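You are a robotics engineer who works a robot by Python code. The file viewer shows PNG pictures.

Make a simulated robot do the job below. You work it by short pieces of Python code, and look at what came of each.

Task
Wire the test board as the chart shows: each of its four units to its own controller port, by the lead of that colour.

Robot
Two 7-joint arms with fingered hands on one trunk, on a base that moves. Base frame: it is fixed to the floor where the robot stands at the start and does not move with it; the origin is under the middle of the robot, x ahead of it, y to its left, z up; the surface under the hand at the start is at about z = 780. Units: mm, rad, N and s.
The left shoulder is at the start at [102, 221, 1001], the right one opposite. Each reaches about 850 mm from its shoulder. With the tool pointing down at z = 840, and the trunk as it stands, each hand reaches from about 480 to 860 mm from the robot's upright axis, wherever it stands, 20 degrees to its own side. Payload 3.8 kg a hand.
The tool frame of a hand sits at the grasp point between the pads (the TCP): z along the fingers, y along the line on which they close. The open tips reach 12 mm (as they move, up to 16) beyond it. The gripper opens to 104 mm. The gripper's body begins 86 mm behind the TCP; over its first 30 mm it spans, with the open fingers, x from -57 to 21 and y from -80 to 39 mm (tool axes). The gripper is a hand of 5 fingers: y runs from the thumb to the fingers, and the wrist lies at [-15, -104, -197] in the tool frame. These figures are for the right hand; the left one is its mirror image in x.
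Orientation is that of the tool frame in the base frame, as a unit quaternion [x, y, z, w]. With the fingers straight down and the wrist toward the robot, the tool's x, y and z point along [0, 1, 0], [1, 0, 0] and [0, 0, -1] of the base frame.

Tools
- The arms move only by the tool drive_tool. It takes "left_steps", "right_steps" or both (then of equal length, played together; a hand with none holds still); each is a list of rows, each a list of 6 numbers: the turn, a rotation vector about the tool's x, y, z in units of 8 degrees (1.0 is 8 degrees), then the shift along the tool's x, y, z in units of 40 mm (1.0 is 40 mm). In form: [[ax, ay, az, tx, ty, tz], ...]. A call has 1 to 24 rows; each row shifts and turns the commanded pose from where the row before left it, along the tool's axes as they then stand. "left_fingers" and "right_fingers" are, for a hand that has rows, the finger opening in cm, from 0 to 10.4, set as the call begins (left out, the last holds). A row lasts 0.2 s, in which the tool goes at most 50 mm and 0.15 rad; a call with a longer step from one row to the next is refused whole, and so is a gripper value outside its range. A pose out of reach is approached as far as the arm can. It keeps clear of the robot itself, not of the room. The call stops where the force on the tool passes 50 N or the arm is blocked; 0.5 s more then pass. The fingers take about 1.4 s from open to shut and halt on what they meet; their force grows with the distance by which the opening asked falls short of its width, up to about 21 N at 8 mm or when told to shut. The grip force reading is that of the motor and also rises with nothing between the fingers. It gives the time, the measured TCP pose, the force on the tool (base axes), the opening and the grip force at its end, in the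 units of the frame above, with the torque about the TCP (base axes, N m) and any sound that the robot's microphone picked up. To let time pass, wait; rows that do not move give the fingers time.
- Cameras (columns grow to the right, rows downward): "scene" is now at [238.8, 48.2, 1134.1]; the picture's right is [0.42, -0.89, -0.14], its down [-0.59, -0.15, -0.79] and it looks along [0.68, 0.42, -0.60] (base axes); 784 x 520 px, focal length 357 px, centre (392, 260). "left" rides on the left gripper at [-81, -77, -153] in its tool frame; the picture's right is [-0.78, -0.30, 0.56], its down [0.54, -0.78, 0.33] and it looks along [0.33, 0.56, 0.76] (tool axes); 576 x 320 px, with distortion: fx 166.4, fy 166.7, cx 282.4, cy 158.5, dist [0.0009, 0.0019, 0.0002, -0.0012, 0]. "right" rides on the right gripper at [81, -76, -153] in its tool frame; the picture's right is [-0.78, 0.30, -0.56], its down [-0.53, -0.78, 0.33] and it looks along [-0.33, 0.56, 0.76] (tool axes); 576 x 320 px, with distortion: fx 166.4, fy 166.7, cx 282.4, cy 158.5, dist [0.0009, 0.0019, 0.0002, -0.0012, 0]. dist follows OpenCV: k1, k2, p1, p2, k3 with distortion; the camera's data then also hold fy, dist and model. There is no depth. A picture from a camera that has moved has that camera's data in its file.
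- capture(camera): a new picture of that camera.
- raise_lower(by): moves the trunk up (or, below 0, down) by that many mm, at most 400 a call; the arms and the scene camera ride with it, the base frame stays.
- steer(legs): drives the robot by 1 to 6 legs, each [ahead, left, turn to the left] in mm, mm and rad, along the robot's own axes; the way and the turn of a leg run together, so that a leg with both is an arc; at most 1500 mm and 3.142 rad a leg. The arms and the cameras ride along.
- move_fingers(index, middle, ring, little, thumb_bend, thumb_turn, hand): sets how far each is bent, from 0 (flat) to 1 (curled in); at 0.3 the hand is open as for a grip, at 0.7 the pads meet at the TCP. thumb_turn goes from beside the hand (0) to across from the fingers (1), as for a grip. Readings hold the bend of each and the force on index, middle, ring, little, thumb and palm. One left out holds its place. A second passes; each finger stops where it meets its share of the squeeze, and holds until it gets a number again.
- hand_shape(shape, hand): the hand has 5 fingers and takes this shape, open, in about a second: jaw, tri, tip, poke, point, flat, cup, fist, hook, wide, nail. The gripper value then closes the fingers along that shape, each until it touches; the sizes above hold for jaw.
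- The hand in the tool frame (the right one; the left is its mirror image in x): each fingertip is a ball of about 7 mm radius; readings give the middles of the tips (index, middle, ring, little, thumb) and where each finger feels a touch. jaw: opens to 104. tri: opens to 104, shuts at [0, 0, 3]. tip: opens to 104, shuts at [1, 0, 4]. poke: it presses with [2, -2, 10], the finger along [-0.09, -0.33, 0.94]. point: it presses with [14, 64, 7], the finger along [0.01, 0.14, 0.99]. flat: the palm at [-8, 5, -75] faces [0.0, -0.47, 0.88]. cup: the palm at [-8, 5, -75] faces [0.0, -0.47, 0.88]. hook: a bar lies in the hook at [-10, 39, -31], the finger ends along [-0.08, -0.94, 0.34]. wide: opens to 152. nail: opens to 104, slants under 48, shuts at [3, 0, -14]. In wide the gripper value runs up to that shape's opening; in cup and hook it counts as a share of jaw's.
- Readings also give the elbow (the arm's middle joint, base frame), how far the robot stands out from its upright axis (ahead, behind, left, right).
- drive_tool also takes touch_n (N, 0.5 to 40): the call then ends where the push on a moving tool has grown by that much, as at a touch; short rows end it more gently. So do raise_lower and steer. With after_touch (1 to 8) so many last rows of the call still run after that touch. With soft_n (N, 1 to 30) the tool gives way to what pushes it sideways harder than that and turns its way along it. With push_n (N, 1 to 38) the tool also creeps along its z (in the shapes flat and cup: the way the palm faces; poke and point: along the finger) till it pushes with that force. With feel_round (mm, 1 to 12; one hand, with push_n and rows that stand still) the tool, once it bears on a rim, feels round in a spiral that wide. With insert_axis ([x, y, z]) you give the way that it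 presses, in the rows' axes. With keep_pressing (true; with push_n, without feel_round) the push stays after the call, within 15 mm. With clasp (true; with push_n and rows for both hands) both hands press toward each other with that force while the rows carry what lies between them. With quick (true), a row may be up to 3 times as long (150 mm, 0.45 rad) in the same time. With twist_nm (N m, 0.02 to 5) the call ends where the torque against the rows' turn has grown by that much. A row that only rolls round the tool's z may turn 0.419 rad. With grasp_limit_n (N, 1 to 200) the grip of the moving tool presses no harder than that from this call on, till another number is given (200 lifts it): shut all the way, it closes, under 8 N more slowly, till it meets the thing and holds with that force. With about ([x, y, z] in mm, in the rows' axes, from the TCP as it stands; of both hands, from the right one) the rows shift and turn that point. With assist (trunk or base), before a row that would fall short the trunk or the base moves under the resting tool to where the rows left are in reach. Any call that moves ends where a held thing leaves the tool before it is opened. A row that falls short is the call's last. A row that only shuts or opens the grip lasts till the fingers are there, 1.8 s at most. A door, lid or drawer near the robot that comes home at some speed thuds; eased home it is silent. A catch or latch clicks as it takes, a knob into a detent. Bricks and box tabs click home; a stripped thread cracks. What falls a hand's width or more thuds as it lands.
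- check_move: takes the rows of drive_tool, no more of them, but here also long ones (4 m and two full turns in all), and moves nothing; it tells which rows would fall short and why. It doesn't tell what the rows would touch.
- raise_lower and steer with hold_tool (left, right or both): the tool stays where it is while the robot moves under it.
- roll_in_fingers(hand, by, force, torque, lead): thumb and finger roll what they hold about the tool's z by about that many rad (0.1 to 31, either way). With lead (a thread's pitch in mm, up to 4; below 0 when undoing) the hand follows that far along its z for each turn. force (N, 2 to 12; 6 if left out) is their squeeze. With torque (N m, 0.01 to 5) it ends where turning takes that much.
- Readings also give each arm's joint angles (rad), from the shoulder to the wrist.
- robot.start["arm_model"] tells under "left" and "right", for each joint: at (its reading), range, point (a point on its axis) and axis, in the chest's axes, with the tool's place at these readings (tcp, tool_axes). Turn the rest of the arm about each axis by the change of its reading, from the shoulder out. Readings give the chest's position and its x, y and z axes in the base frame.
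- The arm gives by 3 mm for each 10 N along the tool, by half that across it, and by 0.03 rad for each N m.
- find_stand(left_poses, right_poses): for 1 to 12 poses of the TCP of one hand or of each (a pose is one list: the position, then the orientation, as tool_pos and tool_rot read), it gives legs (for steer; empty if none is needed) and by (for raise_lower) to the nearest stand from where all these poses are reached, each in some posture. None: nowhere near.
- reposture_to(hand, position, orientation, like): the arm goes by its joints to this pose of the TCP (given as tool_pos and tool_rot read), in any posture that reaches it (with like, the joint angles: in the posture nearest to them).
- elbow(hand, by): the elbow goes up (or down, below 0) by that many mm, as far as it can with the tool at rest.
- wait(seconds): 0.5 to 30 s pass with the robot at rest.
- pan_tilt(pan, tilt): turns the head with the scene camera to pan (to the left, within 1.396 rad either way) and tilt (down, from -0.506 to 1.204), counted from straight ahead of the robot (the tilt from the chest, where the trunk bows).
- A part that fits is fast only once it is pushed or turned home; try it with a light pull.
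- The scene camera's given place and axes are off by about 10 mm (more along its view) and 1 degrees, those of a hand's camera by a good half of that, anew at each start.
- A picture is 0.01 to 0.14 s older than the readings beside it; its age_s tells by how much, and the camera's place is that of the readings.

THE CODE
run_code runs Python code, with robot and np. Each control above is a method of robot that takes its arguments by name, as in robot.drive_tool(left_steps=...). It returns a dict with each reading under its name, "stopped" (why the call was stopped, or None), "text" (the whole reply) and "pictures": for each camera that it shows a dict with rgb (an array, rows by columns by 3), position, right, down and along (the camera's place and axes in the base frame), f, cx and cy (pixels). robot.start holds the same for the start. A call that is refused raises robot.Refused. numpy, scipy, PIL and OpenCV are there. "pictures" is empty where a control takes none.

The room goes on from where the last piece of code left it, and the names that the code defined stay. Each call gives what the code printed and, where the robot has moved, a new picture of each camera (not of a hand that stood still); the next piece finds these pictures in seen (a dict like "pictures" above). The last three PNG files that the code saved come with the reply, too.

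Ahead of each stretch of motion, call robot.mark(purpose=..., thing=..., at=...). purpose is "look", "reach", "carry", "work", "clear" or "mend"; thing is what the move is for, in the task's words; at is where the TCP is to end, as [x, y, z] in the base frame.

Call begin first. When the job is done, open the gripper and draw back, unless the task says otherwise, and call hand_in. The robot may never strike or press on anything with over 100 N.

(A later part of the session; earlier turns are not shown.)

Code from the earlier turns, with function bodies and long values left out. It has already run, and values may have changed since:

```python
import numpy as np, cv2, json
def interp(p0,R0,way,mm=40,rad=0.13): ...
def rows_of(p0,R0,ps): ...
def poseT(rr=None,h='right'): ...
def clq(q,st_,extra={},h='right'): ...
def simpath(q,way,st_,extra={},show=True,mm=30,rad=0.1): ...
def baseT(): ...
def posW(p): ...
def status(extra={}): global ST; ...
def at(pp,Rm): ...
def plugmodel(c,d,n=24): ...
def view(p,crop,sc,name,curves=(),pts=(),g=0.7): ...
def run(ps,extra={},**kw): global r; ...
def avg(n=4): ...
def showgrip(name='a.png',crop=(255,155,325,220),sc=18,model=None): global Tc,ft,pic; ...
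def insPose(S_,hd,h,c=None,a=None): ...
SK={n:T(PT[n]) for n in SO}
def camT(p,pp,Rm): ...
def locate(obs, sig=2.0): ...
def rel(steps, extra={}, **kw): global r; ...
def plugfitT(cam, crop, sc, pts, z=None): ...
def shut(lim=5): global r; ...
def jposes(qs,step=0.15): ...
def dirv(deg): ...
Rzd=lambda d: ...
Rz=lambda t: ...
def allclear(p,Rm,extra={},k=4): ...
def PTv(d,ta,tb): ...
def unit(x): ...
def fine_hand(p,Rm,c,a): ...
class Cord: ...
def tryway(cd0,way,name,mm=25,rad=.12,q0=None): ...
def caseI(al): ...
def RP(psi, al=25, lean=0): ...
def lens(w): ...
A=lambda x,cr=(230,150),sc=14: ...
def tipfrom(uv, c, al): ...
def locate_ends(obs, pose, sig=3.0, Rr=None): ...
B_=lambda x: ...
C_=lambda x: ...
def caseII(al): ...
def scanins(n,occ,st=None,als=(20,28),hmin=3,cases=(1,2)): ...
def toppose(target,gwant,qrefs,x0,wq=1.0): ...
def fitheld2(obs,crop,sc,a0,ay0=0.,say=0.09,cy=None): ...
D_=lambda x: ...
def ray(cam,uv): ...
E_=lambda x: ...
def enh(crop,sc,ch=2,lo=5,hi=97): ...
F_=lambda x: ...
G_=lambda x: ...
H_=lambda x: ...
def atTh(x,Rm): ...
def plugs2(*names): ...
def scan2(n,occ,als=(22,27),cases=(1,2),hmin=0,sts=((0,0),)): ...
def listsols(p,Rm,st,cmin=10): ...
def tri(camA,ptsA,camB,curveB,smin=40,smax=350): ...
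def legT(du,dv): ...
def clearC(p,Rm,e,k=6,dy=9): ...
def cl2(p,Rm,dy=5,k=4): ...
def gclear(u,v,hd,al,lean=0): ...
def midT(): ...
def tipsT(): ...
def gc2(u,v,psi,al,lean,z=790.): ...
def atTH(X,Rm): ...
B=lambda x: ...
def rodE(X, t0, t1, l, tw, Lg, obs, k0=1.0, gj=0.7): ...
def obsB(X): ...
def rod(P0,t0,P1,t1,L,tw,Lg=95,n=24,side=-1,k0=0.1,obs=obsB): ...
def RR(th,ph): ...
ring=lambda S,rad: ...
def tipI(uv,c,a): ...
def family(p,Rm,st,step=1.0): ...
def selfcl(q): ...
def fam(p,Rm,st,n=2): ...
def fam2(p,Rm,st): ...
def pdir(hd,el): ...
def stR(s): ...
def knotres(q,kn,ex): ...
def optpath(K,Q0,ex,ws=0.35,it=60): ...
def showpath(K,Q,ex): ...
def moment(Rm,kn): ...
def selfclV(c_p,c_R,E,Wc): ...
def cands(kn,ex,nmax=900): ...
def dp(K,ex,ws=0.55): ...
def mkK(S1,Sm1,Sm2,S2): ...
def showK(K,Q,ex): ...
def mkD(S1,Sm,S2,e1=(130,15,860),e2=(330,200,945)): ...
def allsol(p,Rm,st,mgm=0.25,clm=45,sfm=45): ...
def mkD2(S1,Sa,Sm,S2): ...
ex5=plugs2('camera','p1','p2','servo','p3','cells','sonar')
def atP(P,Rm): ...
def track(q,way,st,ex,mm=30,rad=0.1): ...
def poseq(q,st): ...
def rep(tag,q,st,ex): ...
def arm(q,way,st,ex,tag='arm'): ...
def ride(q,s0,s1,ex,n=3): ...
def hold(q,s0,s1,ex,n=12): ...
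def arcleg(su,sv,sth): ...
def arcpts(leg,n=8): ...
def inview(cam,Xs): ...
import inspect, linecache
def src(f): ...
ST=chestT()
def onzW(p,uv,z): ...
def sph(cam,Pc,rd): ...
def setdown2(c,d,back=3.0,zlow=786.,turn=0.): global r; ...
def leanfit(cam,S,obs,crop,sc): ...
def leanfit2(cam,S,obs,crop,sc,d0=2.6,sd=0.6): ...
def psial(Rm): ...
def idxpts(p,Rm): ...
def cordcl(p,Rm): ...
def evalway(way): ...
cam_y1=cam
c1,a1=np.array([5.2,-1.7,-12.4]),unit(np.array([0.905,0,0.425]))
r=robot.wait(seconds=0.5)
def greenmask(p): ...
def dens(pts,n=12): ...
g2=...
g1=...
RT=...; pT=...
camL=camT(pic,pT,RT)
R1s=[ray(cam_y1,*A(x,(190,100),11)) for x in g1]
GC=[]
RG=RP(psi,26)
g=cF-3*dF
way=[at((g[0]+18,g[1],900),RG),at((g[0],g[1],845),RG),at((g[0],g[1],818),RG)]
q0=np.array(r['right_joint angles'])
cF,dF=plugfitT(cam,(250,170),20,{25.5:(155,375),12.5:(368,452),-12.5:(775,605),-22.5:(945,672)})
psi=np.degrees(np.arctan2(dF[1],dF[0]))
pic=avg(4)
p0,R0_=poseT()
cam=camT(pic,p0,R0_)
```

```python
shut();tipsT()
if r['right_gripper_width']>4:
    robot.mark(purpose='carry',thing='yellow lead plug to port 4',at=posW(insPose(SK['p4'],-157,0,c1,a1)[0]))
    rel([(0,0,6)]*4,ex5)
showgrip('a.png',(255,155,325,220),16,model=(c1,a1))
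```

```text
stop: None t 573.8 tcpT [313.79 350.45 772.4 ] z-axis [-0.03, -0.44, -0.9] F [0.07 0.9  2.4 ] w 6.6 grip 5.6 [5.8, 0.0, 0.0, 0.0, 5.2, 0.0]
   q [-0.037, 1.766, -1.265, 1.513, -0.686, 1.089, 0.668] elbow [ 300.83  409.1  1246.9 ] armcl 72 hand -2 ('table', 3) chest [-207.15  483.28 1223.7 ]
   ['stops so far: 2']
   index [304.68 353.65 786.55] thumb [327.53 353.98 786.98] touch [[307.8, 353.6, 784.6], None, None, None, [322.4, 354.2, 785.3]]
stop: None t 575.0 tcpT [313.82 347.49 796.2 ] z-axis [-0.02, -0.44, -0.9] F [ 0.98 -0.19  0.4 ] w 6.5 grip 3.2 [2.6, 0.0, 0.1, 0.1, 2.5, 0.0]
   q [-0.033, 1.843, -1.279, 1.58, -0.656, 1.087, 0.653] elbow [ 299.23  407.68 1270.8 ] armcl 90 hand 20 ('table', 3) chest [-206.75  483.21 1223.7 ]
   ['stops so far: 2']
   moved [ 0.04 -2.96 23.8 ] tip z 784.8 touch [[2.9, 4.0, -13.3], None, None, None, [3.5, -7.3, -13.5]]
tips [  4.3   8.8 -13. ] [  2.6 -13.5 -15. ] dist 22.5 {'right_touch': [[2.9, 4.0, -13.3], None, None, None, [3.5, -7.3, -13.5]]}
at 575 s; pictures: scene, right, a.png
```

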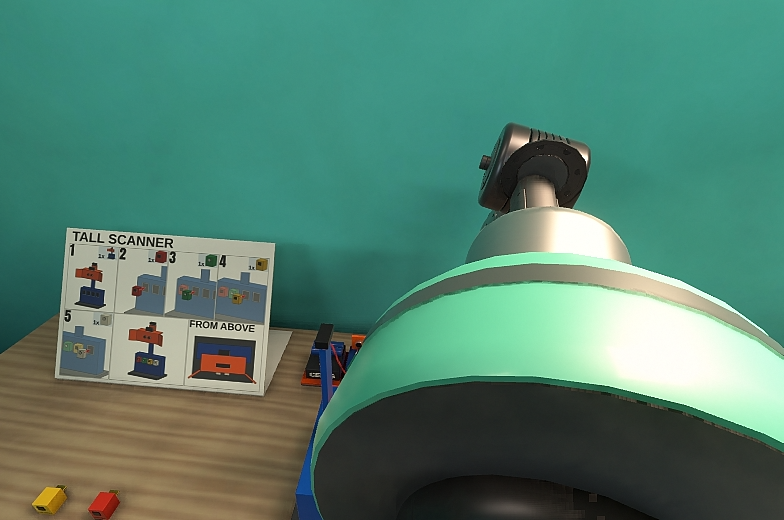

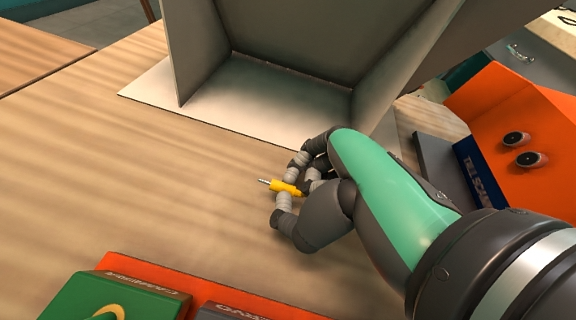

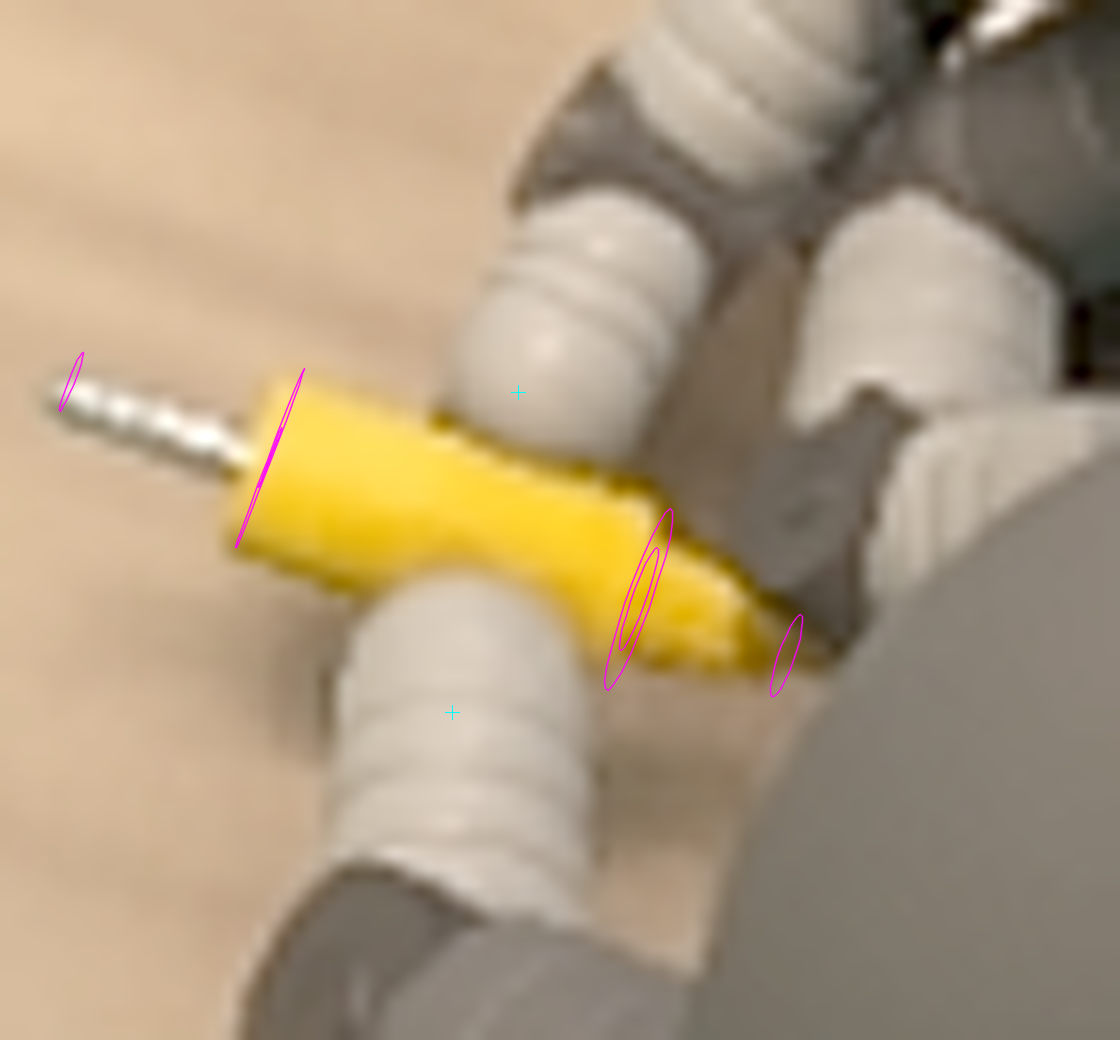

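```python
hc,ha=fitheld2({25.5:(50,393),12.5:(255,462),-12.5:(628,590)},(255,155),16,[0.9,0,0.43],say=0.05)
hc,ha=np.array([5.8,-1.8,-12.4]),unit(np.array([0.905,0,0.425]));c1,a1=hc.copy(),ha.copy()
q=np.array(r['right_joint angles']);p0,R0_=poseT()
WP=[((317,353,850),-95,26),((330,362,905),-110,24),((355,382,962),-138,10),((400,405,990),-162,-20),((442,420,975),-164,-50),((444,424,935),-159,-64)]
way=[atP(x,RP(ps_,al_)) for x,ps_,al_ in WP]
q2=simpath(q,way,ST,ex5)
ps=interp(p0,R0_,way[:4],30,0.12);print(len(ps))
run(ps,ex5,right_fingers=0,grasp_limit_n=8)
showgrip('a.png',(255,155,325,220),16,model=(hc,ha))
cam=camT(pic,*poseT());view(cam,(0,0,576,320),2.5,'b.png',g=0.7)
```

```text
centre [  6.21  -2.04 -12.26] axis [0.908, -0.043, 0.416] alpha 24.6 tip [29.38 -3.14 -1.66] cost 1.9
   -> [315.19 352.93 836.31] q [-0.01, 1.96, -1.3, 1.66, -0.59, 1.12, 0.64] elbow [ 292.86  411.27 1305.71] arm 106 (end 120) hand 40 ('table', 3) err 0.0
   -> [328.4  362.86 891.31] q [0.07, 2.09, -1.4, 1.62, -0.34, 1.25, 0.62] elbow [ 278.15  404.96 1340.7 ] arm 93 (end 93) hand 51 ('rib2', 1) err 0.0
   -> [356.44 385.72 948.78] q [0.28, 2.27, -1.65, 1.63, 0.07, 1.27, 0.6] elbow [ 242.46  371.18 1383.39] arm 85 (end 89) hand 52 ('rib2', 1) err 0.0
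   -> [408.66 409.71 980.33] q [0.52, 2.54, -1.83, 1.88, 0.5, 0.89, 0.32] elbow [ 175.37  318.72 1419.29] arm 97 (end 162) hand 83 ('rib2', 1) err 0.0
   -> [454.22 425.38 971.47] q [0.8, 2.53, -2.0, 1.98, 0.97, 0.73, -0.5] elbow [ 160.68  266.27 1380.66] arm 107 (end 107) hand 71 ('chart', 17) err 0.0
   -> [456.13 430.59 934.78] q [1.11, 2.47, -2.23, 1.87, 0.96, 0.82, -0.85] elbow [ 163.18  229.02 1312.96] arm 69 (end 69) hand 69 ('rl_p3', 0) err 0.0
16
stop: None t 578.6 tcpT [407.04 412.62 982.5 ] z-axis [0.33, 0.1, -0.94] F [-0.59  0.11 -0.1 ] w 6.6 grip 3.7 [2.9, 0.1, 0.1, 0.0, 3.1, 0.0]
   q [0.6, 2.555, -1.824, 1.883, 0.393, 0.862, 0.41] elbow [ 166.58  304.77 1410.4 ] armcl 162 hand 94 ('chart', 17) chest [-207.12  482.87 1223.7 ]
   ['stops so far: 2']
   pinch [400.36 409.63 995.82] err [-1.62  2.91  2.17] rot 0.004
tips [  3.4   8.5 -13.8] [  2.6 -13.5 -15. ] dist 22.0 {'right_touch': [[2.4, 3.5, -13.4], None, None, None, [1.8, -7.4, -12.8]]}
at 580 s; pictures: scene, right, a.png, b.png
```

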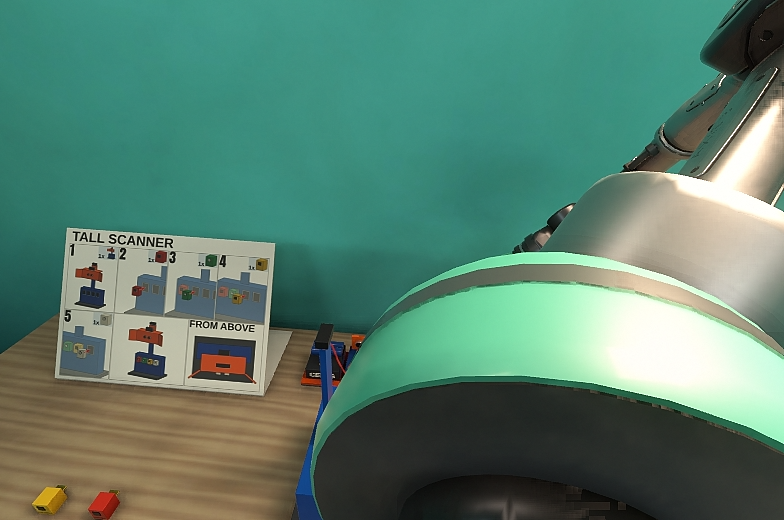

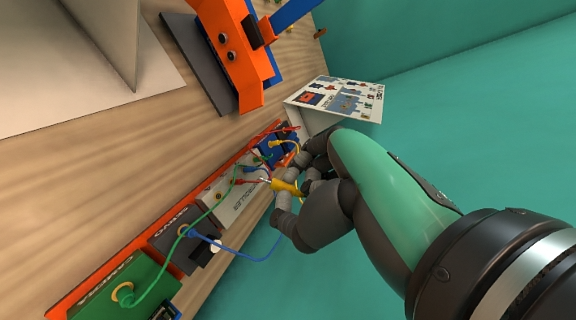

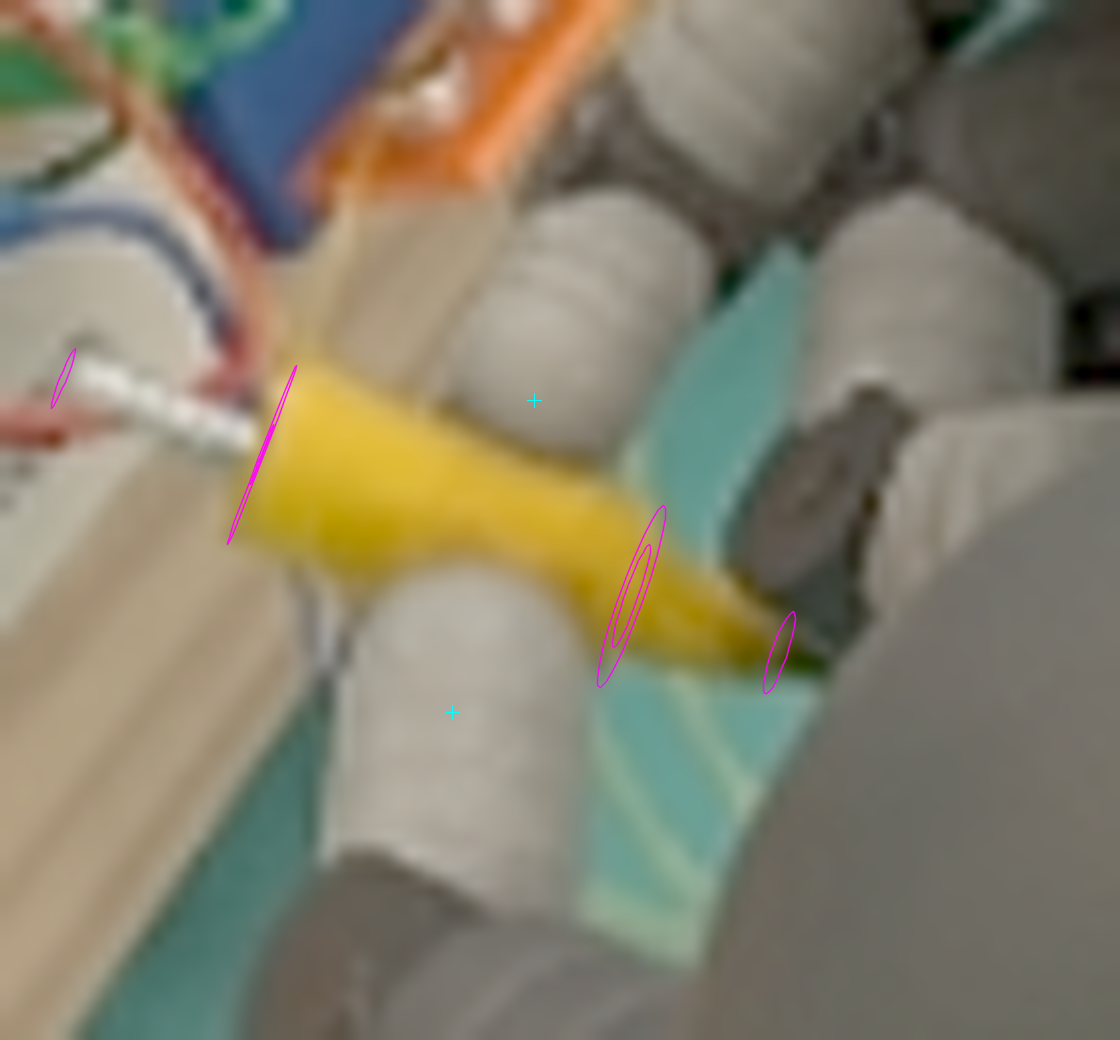

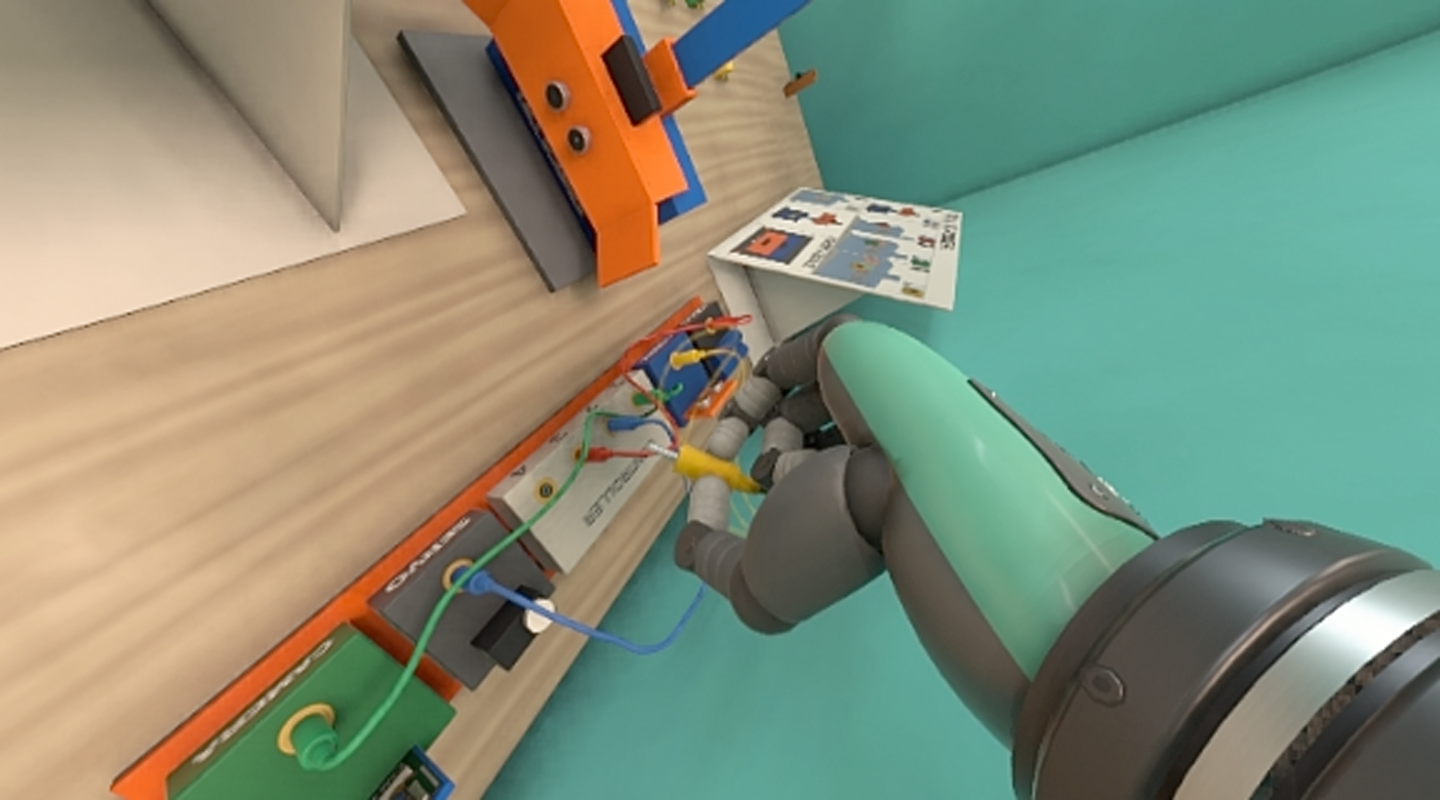

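```python
pT,RT=locate({'p4':np.array([546,490])/2.5,'servo':np.array([459,577])/2.5,'camera':np.array([306,729])/2.5},sig=3);camS=camT(pic,pT,RT)
g3=dens([(340,765),(368,737),(392,700),(413,660),(432,622),(460,583),(500,545),(545,510),(565,490),(578,468),(586,440),(590,413)],20)
R3s=[ray(camS,*(x/2.5)) for x in g3];GC=[]
for x in g2[:10]:
    o,d=ray(camL,*A(x,(190,225),7));best=[]
    for o1,d1 in R3s:
        s=np.linalg.lstsq(np.c_[d,-d1],o1-o,rcond=None)[0];X=o+s[0]*d;best.append((np.linalg.norm(X-o1-s[1]*d1),X))
    b=min(best,key=lambda z:z[0]);GC.append(b[1]);print(x,b[1].round(0),'%.1f'%b[0])
p0,R0_=poseT()
way=[atP((440,420,965),RP(-163,-50)),atP((442,423,925),RP(-158,-65))]
ps=interp(p0,R0_,way,22,0.1);print(len(ps))
run(ps,ex5)
showgrip('a.png',(255,155,325,220),16,model=(hc,ha))
cam=camT(pic,*poseT());view(cam,(0,0,576,320),2.5,'b.png',g=0.7)
```

```text
shift [ 0.57 -2.33 -2.06 -1.09 -0.08 -0.23] res [-0.19  0.22  0.13 -0.2  -0.01  0.04]
(300, 166) [428. 314. 857.] 0.4
(400, 180) [425. 333. 850.] 0.1
(480, 212) [425. 351. 844.] 0.3
(560, 254) [428. 370. 839.] 0.2
(640, 284) [428. 387. 843.] 0.2
(720, 295) [426. 401. 853.] 0.0
(800, 295) [422. 415. 861.] 0.0
(870, 285) [417. 428. 863.] 0.1
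(940, 260) [409. 442. 862.] 0.1
(990, 248) [403. 454. 857.] 0.3
9
stop: None t 582.1 tcpT [455.39 429.71 922.5 ] z-axis [0.84, 0.34, -0.42] F [ 0.96  0.22 -0.4 ] w 6.2 grip 3.4 [2.4, 0.1, 0.0, 0.1, 2.5, 0.0]
   q [1.162, 2.445, -2.286, 1.834, 0.958, 0.859, -0.883] elbow [ 167.03  227.88 1298.8 ] armcl 61 hand 57 ('rl_p3', 0) chest [-206.68  483.6  1223.3 ]
   ['stops so far: 2']
   pinch [442.14 423.57 926.68] err [ 1.37 -0.08 -2.52] rot 0.008
tips [  3.1   9.3 -13.8] [  2.6 -13.5 -15. ] dist 22.8 {'right_touch': [[3.0, 4.0, -13.1], None, None, None, [1.4, -6.7, -13.9]]}
at 583 s; pictures: scene, right, a.png, b.png
```

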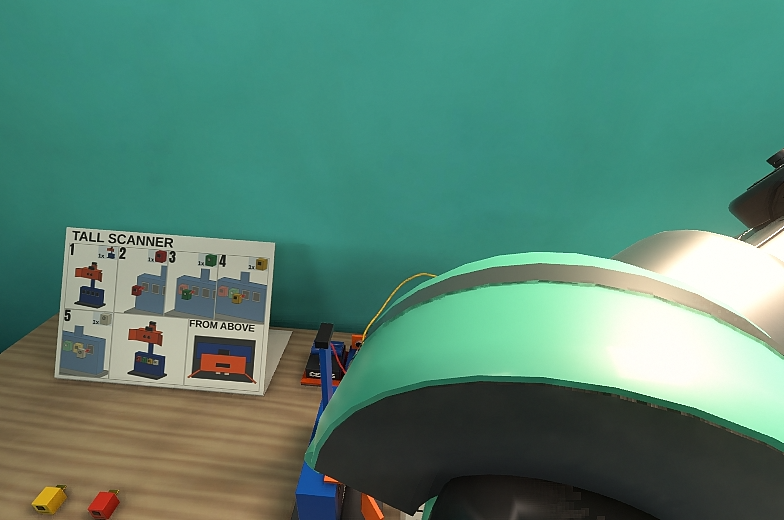

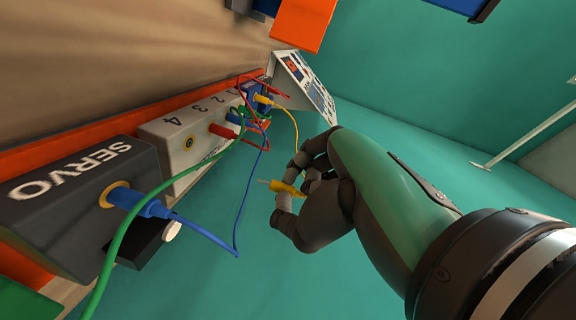

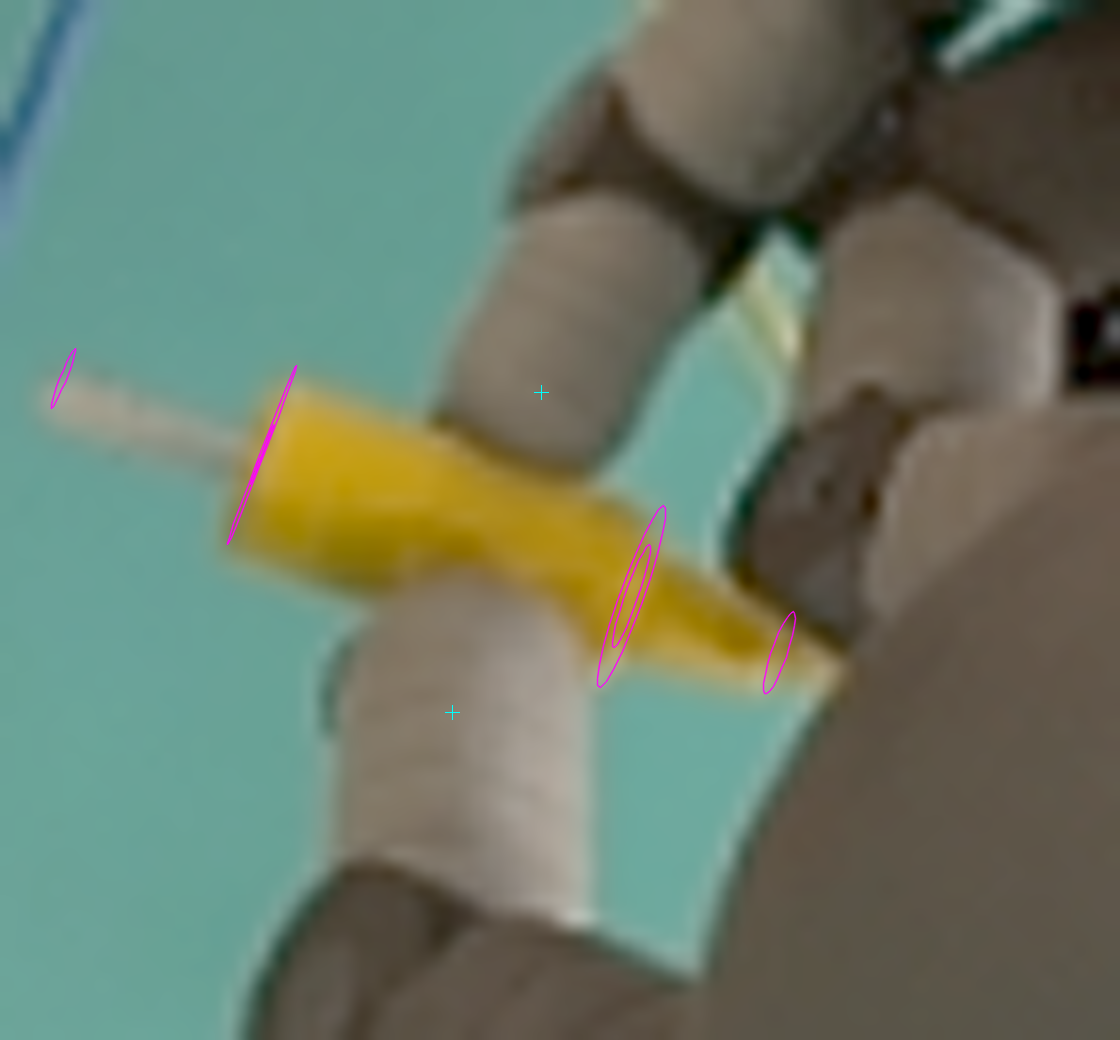

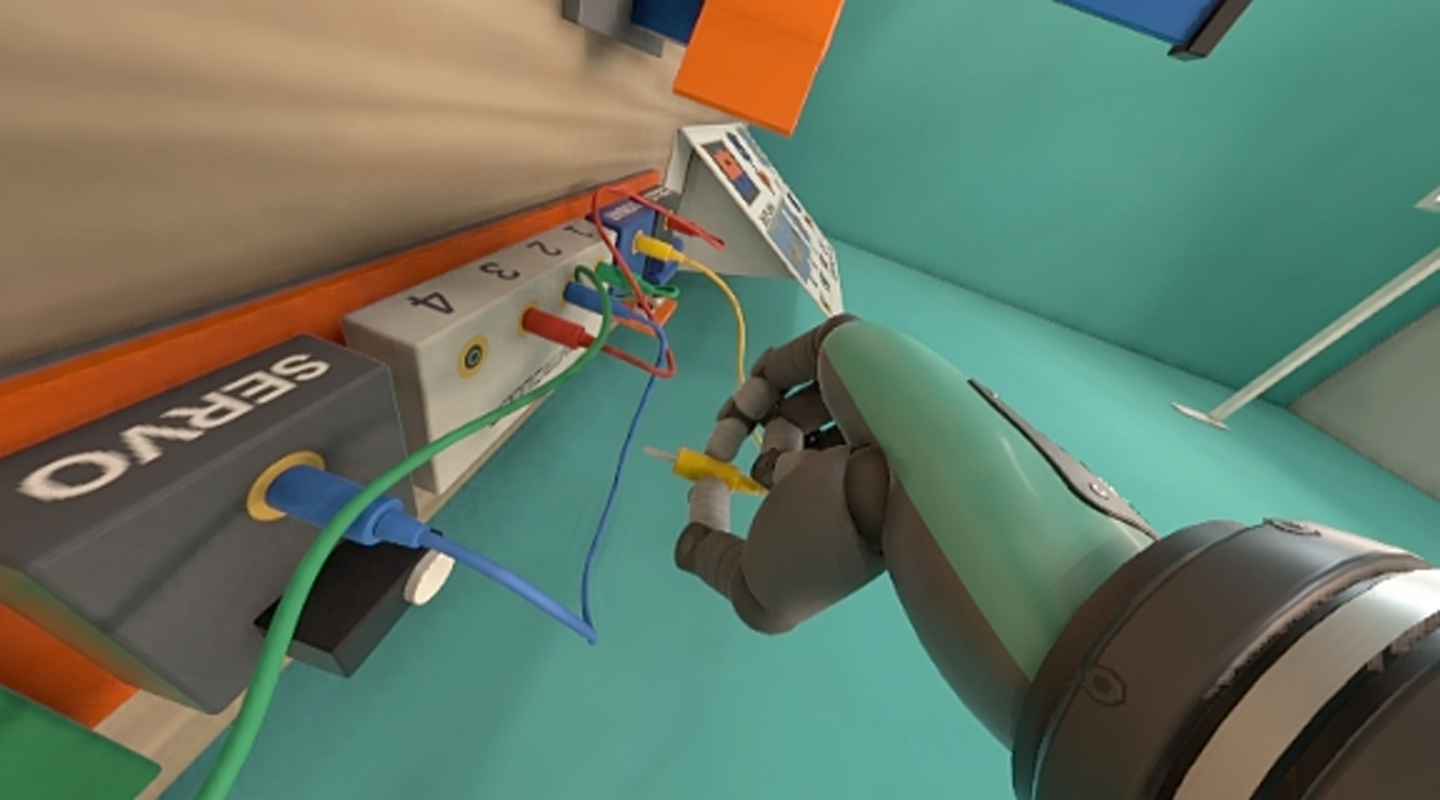

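```python
p0,R0_=poseT();q=np.array(r['right_joint angles']);bp,bt=baseT();s1=(bp[0],bp[1],bt,1223.5)
Q,mg,E,sf=allsol(p0,R0_,s1,0.0,-20,20)
m=(Q[:,5]>0)&(Q[:,4]>0)&(Q[:,2]<0)
for q_ in Q[m]:
    c_=clq(q_,stR(s1),ex5);print('   ',q_.round(2).tolist(),'arm %.0f'%c_[0],c_[2].round(0))
print(robot.check_move(right_steps=rows_of(p0,R0_,[insPose(SK['p4'],-157,30),insPose(SK['p4'],-157,-10)]))['text'])
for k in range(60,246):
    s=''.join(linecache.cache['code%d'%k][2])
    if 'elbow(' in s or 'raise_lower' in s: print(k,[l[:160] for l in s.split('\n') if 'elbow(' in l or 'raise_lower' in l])
```

```text
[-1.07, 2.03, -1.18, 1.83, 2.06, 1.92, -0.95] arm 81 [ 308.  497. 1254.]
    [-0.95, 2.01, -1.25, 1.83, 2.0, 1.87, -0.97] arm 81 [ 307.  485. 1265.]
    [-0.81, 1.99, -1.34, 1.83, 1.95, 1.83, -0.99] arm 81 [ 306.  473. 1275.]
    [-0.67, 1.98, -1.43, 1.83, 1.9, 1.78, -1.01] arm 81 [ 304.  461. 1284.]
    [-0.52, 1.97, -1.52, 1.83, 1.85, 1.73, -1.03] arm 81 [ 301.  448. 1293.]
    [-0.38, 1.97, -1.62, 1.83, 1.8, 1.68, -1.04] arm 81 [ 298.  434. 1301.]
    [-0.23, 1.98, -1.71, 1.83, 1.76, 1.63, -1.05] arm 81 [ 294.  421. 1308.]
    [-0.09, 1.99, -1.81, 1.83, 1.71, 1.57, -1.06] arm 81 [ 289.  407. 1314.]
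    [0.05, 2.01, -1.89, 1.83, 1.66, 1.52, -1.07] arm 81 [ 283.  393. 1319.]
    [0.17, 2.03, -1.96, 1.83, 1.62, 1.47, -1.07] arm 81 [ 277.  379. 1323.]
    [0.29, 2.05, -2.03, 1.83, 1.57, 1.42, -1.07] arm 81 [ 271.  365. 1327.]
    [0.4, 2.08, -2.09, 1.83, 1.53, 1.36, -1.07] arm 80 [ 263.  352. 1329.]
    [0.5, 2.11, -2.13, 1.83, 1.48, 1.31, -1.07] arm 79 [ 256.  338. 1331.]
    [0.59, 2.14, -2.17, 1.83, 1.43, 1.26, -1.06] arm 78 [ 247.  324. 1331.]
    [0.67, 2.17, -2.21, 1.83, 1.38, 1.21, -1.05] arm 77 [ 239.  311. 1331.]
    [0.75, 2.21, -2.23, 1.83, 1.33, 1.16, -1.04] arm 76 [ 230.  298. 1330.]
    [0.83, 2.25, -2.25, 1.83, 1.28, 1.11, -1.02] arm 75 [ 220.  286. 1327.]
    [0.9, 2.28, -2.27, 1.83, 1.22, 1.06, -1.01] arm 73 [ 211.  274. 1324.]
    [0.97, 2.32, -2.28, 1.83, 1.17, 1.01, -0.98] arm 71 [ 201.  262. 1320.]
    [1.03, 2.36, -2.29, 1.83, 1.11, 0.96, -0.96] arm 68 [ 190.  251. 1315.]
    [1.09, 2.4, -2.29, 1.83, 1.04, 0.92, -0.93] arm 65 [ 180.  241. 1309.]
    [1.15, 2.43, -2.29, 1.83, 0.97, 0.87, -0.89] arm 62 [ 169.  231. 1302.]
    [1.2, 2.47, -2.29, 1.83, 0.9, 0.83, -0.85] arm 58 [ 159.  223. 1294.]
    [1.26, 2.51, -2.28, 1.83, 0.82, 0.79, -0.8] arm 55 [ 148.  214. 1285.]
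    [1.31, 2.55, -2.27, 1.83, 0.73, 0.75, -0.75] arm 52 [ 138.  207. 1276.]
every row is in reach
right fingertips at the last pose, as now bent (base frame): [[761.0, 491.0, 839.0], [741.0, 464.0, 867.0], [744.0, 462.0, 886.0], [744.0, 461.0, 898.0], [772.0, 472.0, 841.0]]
at 583 s; pictures: scene
```

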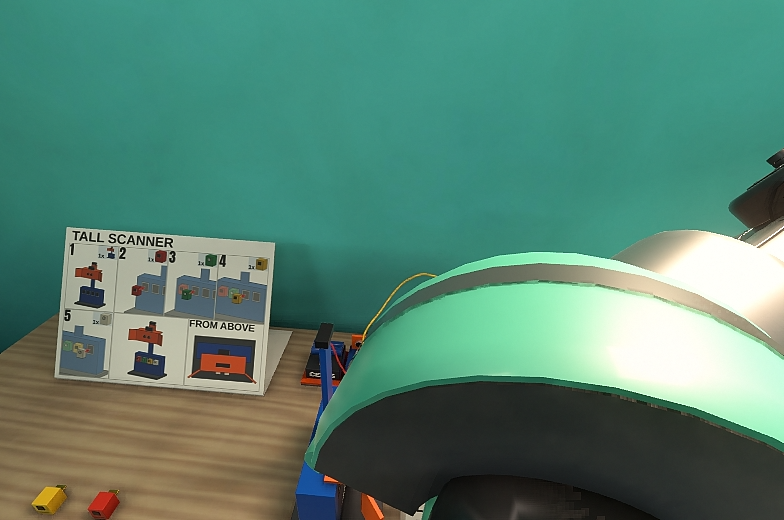

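```python
qq=Q[m][np.abs(Q[m][:,0]-0.67).argmin()]
simpath(qq,[insPose(SK['p4'],-157,h) for h in (40,10,-10)],ST,ex5)
r=robot.elbow(hand='right',by=34);status(ex5)
showgrip('a.png',(255,155,325,220),16,model=(hc,ha))
p0,R0_=poseT();cam=camT(pic,p0,R0_)
view(cam,(90,100,250,230),8,'b.png',[ring(SK[n],9.3) for n in ('p4','p3','servo')],[SK['p4']],g=0.6)
```

```text
-> [443.58 428.26 886.05] q [0.74, 2.06, -2.31, 1.77, 1.41, 1.26, -1.11] elbow [ 254.64  314.14 1301.21] arm 68 (end 68) hand 23 ('rl_p3', 0) err 0.0
   -> [443.58 428.26 856.05] q [0.8, 1.95, -2.41, 1.7, 1.47, 1.3, -1.14] elbow [ 268.18  323.53 1272.35] arm 66 (end 66) hand 6 ('rl_p3', 0) err 0.0
   -> [443.58 428.26 836.05] q [0.85, 1.86, -2.49, 1.64, 1.53, 1.35, -1.15] elbow [ 277.22  334.04 1251.74] arm 66 (end 66) hand 3 ('pl_p3', 0) err 0.0
stop: None t 584.1 tcpT [454.03 427.43 922.4 ] z-axis [0.84, 0.34, -0.42] F [-0.49 -0.92 -0.2 ] w 5.2 grip 3.6 [3.4, 0.0, 0.0, 0.0, 3.3, 0.1]
   q [0.738, 2.199, -2.227, 1.833, 1.346, 1.164, -1.044] elbow [ 232.21  299.67 1330.7 ] armcl 76 hand 57 ('rl_p3', 0) chest [-207.    481.93 1225.1 ]
   ['stops so far: 2']
tips [  3.5   9.  -13.4] [  2.6 -13.5 -15. ] dist 22.6 {'right_touch': [[3.0, 4.0, -11.5], None, None, None, [2.9, -7.4, -12.2]]}
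at 584 s; pictures: scene, a.png, b.png
```

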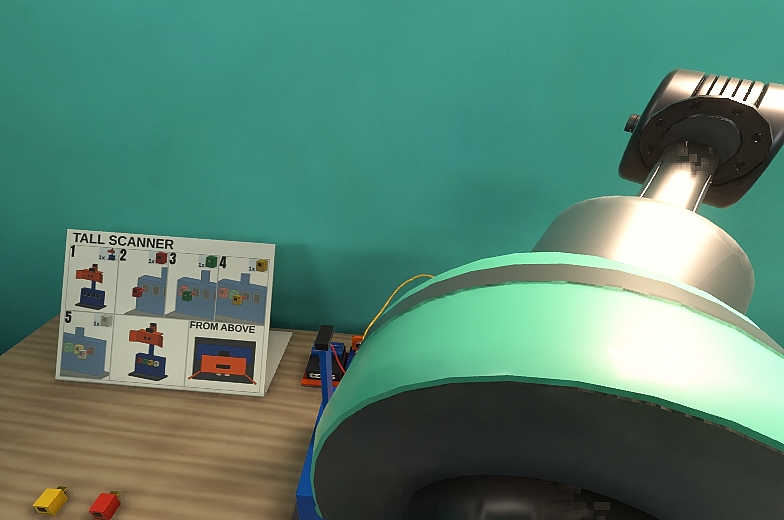

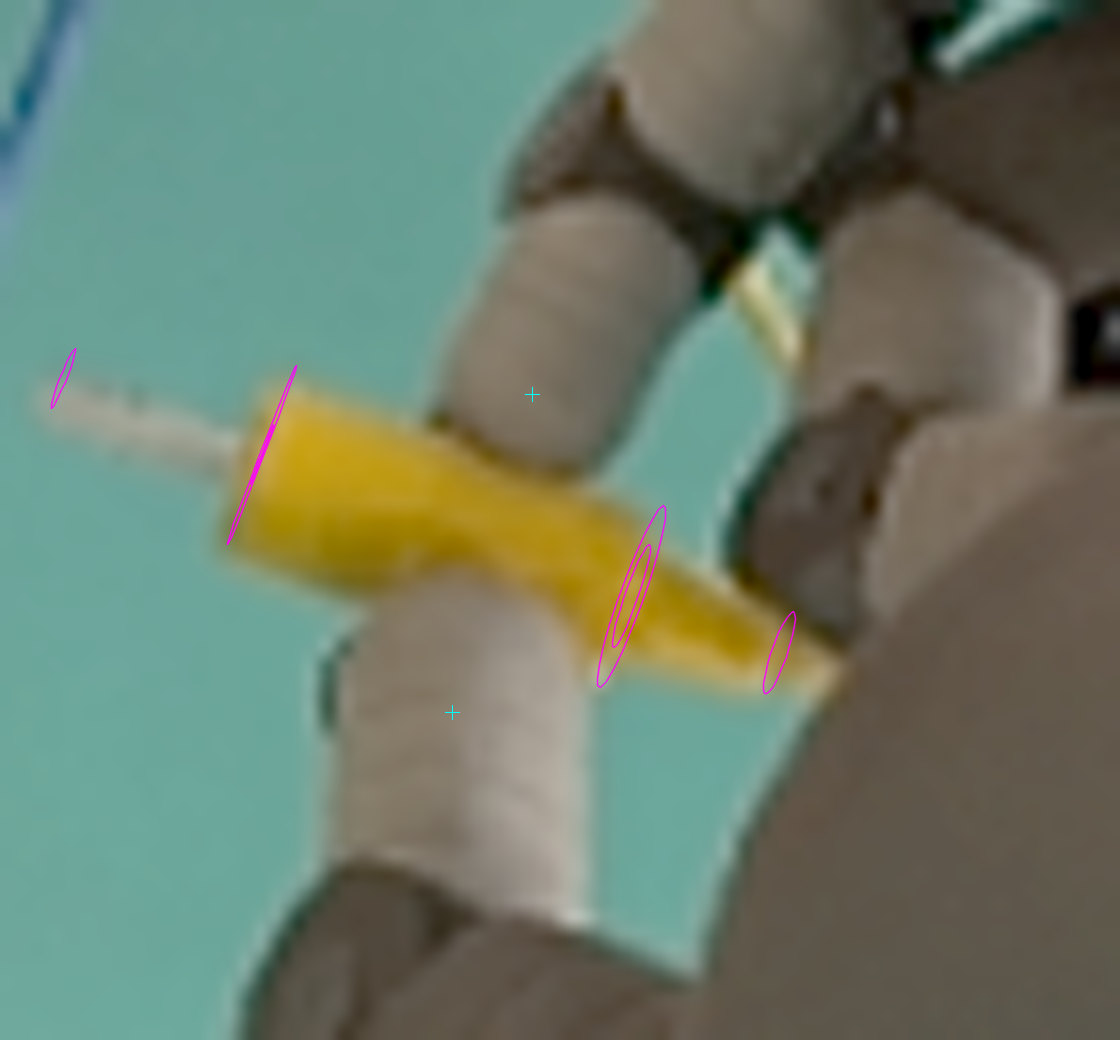

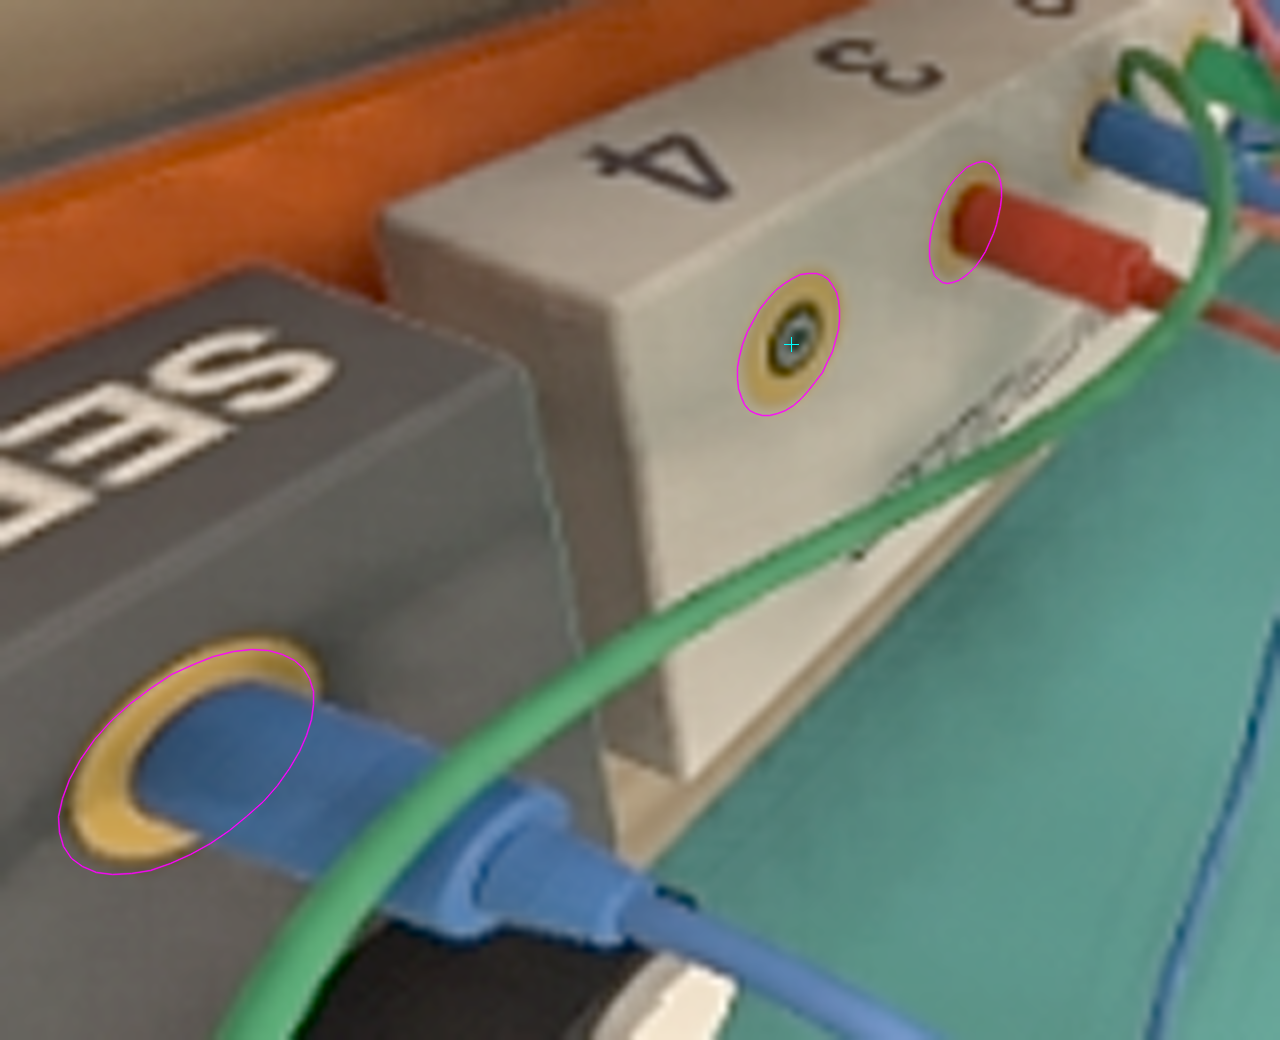

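```python
c_,a_=fitheld2({25.5:(45,400),12.5:(248,470),-12.5:(622,605)},(255,155),16,[0.9,0,0.43],say=0.05)
hc,ha=np.array([6.2,-2.2,-11.6]),unit(np.array([0.915,-0.02,0.40]))
print(tipfrom(A((45,400),(255,155),16),hc,23.5),hc+25.5*ha)
pT,RT=locate({'p4':A((797,340),(90,100),8),'servo':A((203,746),(90,100),8),'p3':A((968,220),(90,100),8)},sig=3);off=pT-p0;dR=RT@R0_.T
def cmd(w): return (w[0]-off,dR.T@w[1])
way=[cmd(insPose(SK['p4']+[4,1,0],-157,50)),cmd(insPose(SK['p4']+[1,0,0],-157,22))]
print(clearC(*insPose(SK['p4']+[1,0,0],-157,22),ex5,3))
ps=interp(p0,R0_,way[:1],12,0.05)+interp(*way[0],way[1:],6,0.05);print(len(ps))
run(ps,ex5,touch_n=3)
showgrip('a.png',(215,130,325,225),11,model=(hc,ha))
p0,R0_=poseT();cam=camT(pic,p0+off,dR@R0_)
view(cam,(120,120,360,320),6,'b.png',[ring(SK[n],9.3) for n in ('p4','p3','servo')],[SK['p4']],g=0.55)
```

```text
centre [  5.75  -2.33 -10.96] axis [0.912, -0.033, 0.41] alpha 24.2 tip [28.99 -3.15 -0.51] cost 3.1
[29.63 -3.48 -0.84] [29.56 -2.71 -1.39]
shift [ 0.2  -0.67  0.12 -1.9  -0.06  2.14] res [-0.31 -0.09  0.12  0.13  0.16 -0.11]
[(12.2, 'rl_p3', 0), (22.3, 'pl_p3', 0), (22.8, 'rl_servo', 4)]
8
stop: None t 587.0 tcpT [445.68 430.07 870.2 ] z-axis [0.84, 0.36, -0.4] F [-0.37 -0.34 -0.3 ] w 5.2 grip 3.9 [3.4, 0.0, 0.0, 0.1, 3.2, 0.0]
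   q [0.881, 2.012, -2.431, 1.709, 1.421, 1.278, -1.124] elbow [ 257.4   308.73 1279.9 ] armcl 65 hand 9 ('rl_p3', 0) chest [-206.98  482.03 1225.1 ]
   ['stops so far: 2']
   pinch [432.49 423.63 874.15] err [1.91 1.12 1.18] rot 0.007
tips [  3.5   9.  -13.4] [  2.6 -13.5 -15. ] dist 22.6 {'right_touch': [[2.6, 4.0, -12.2], None, None, None, [1.8, -8.4, -13.8]]}
at 588 s; pictures: scene, right, a.png, b.png
```

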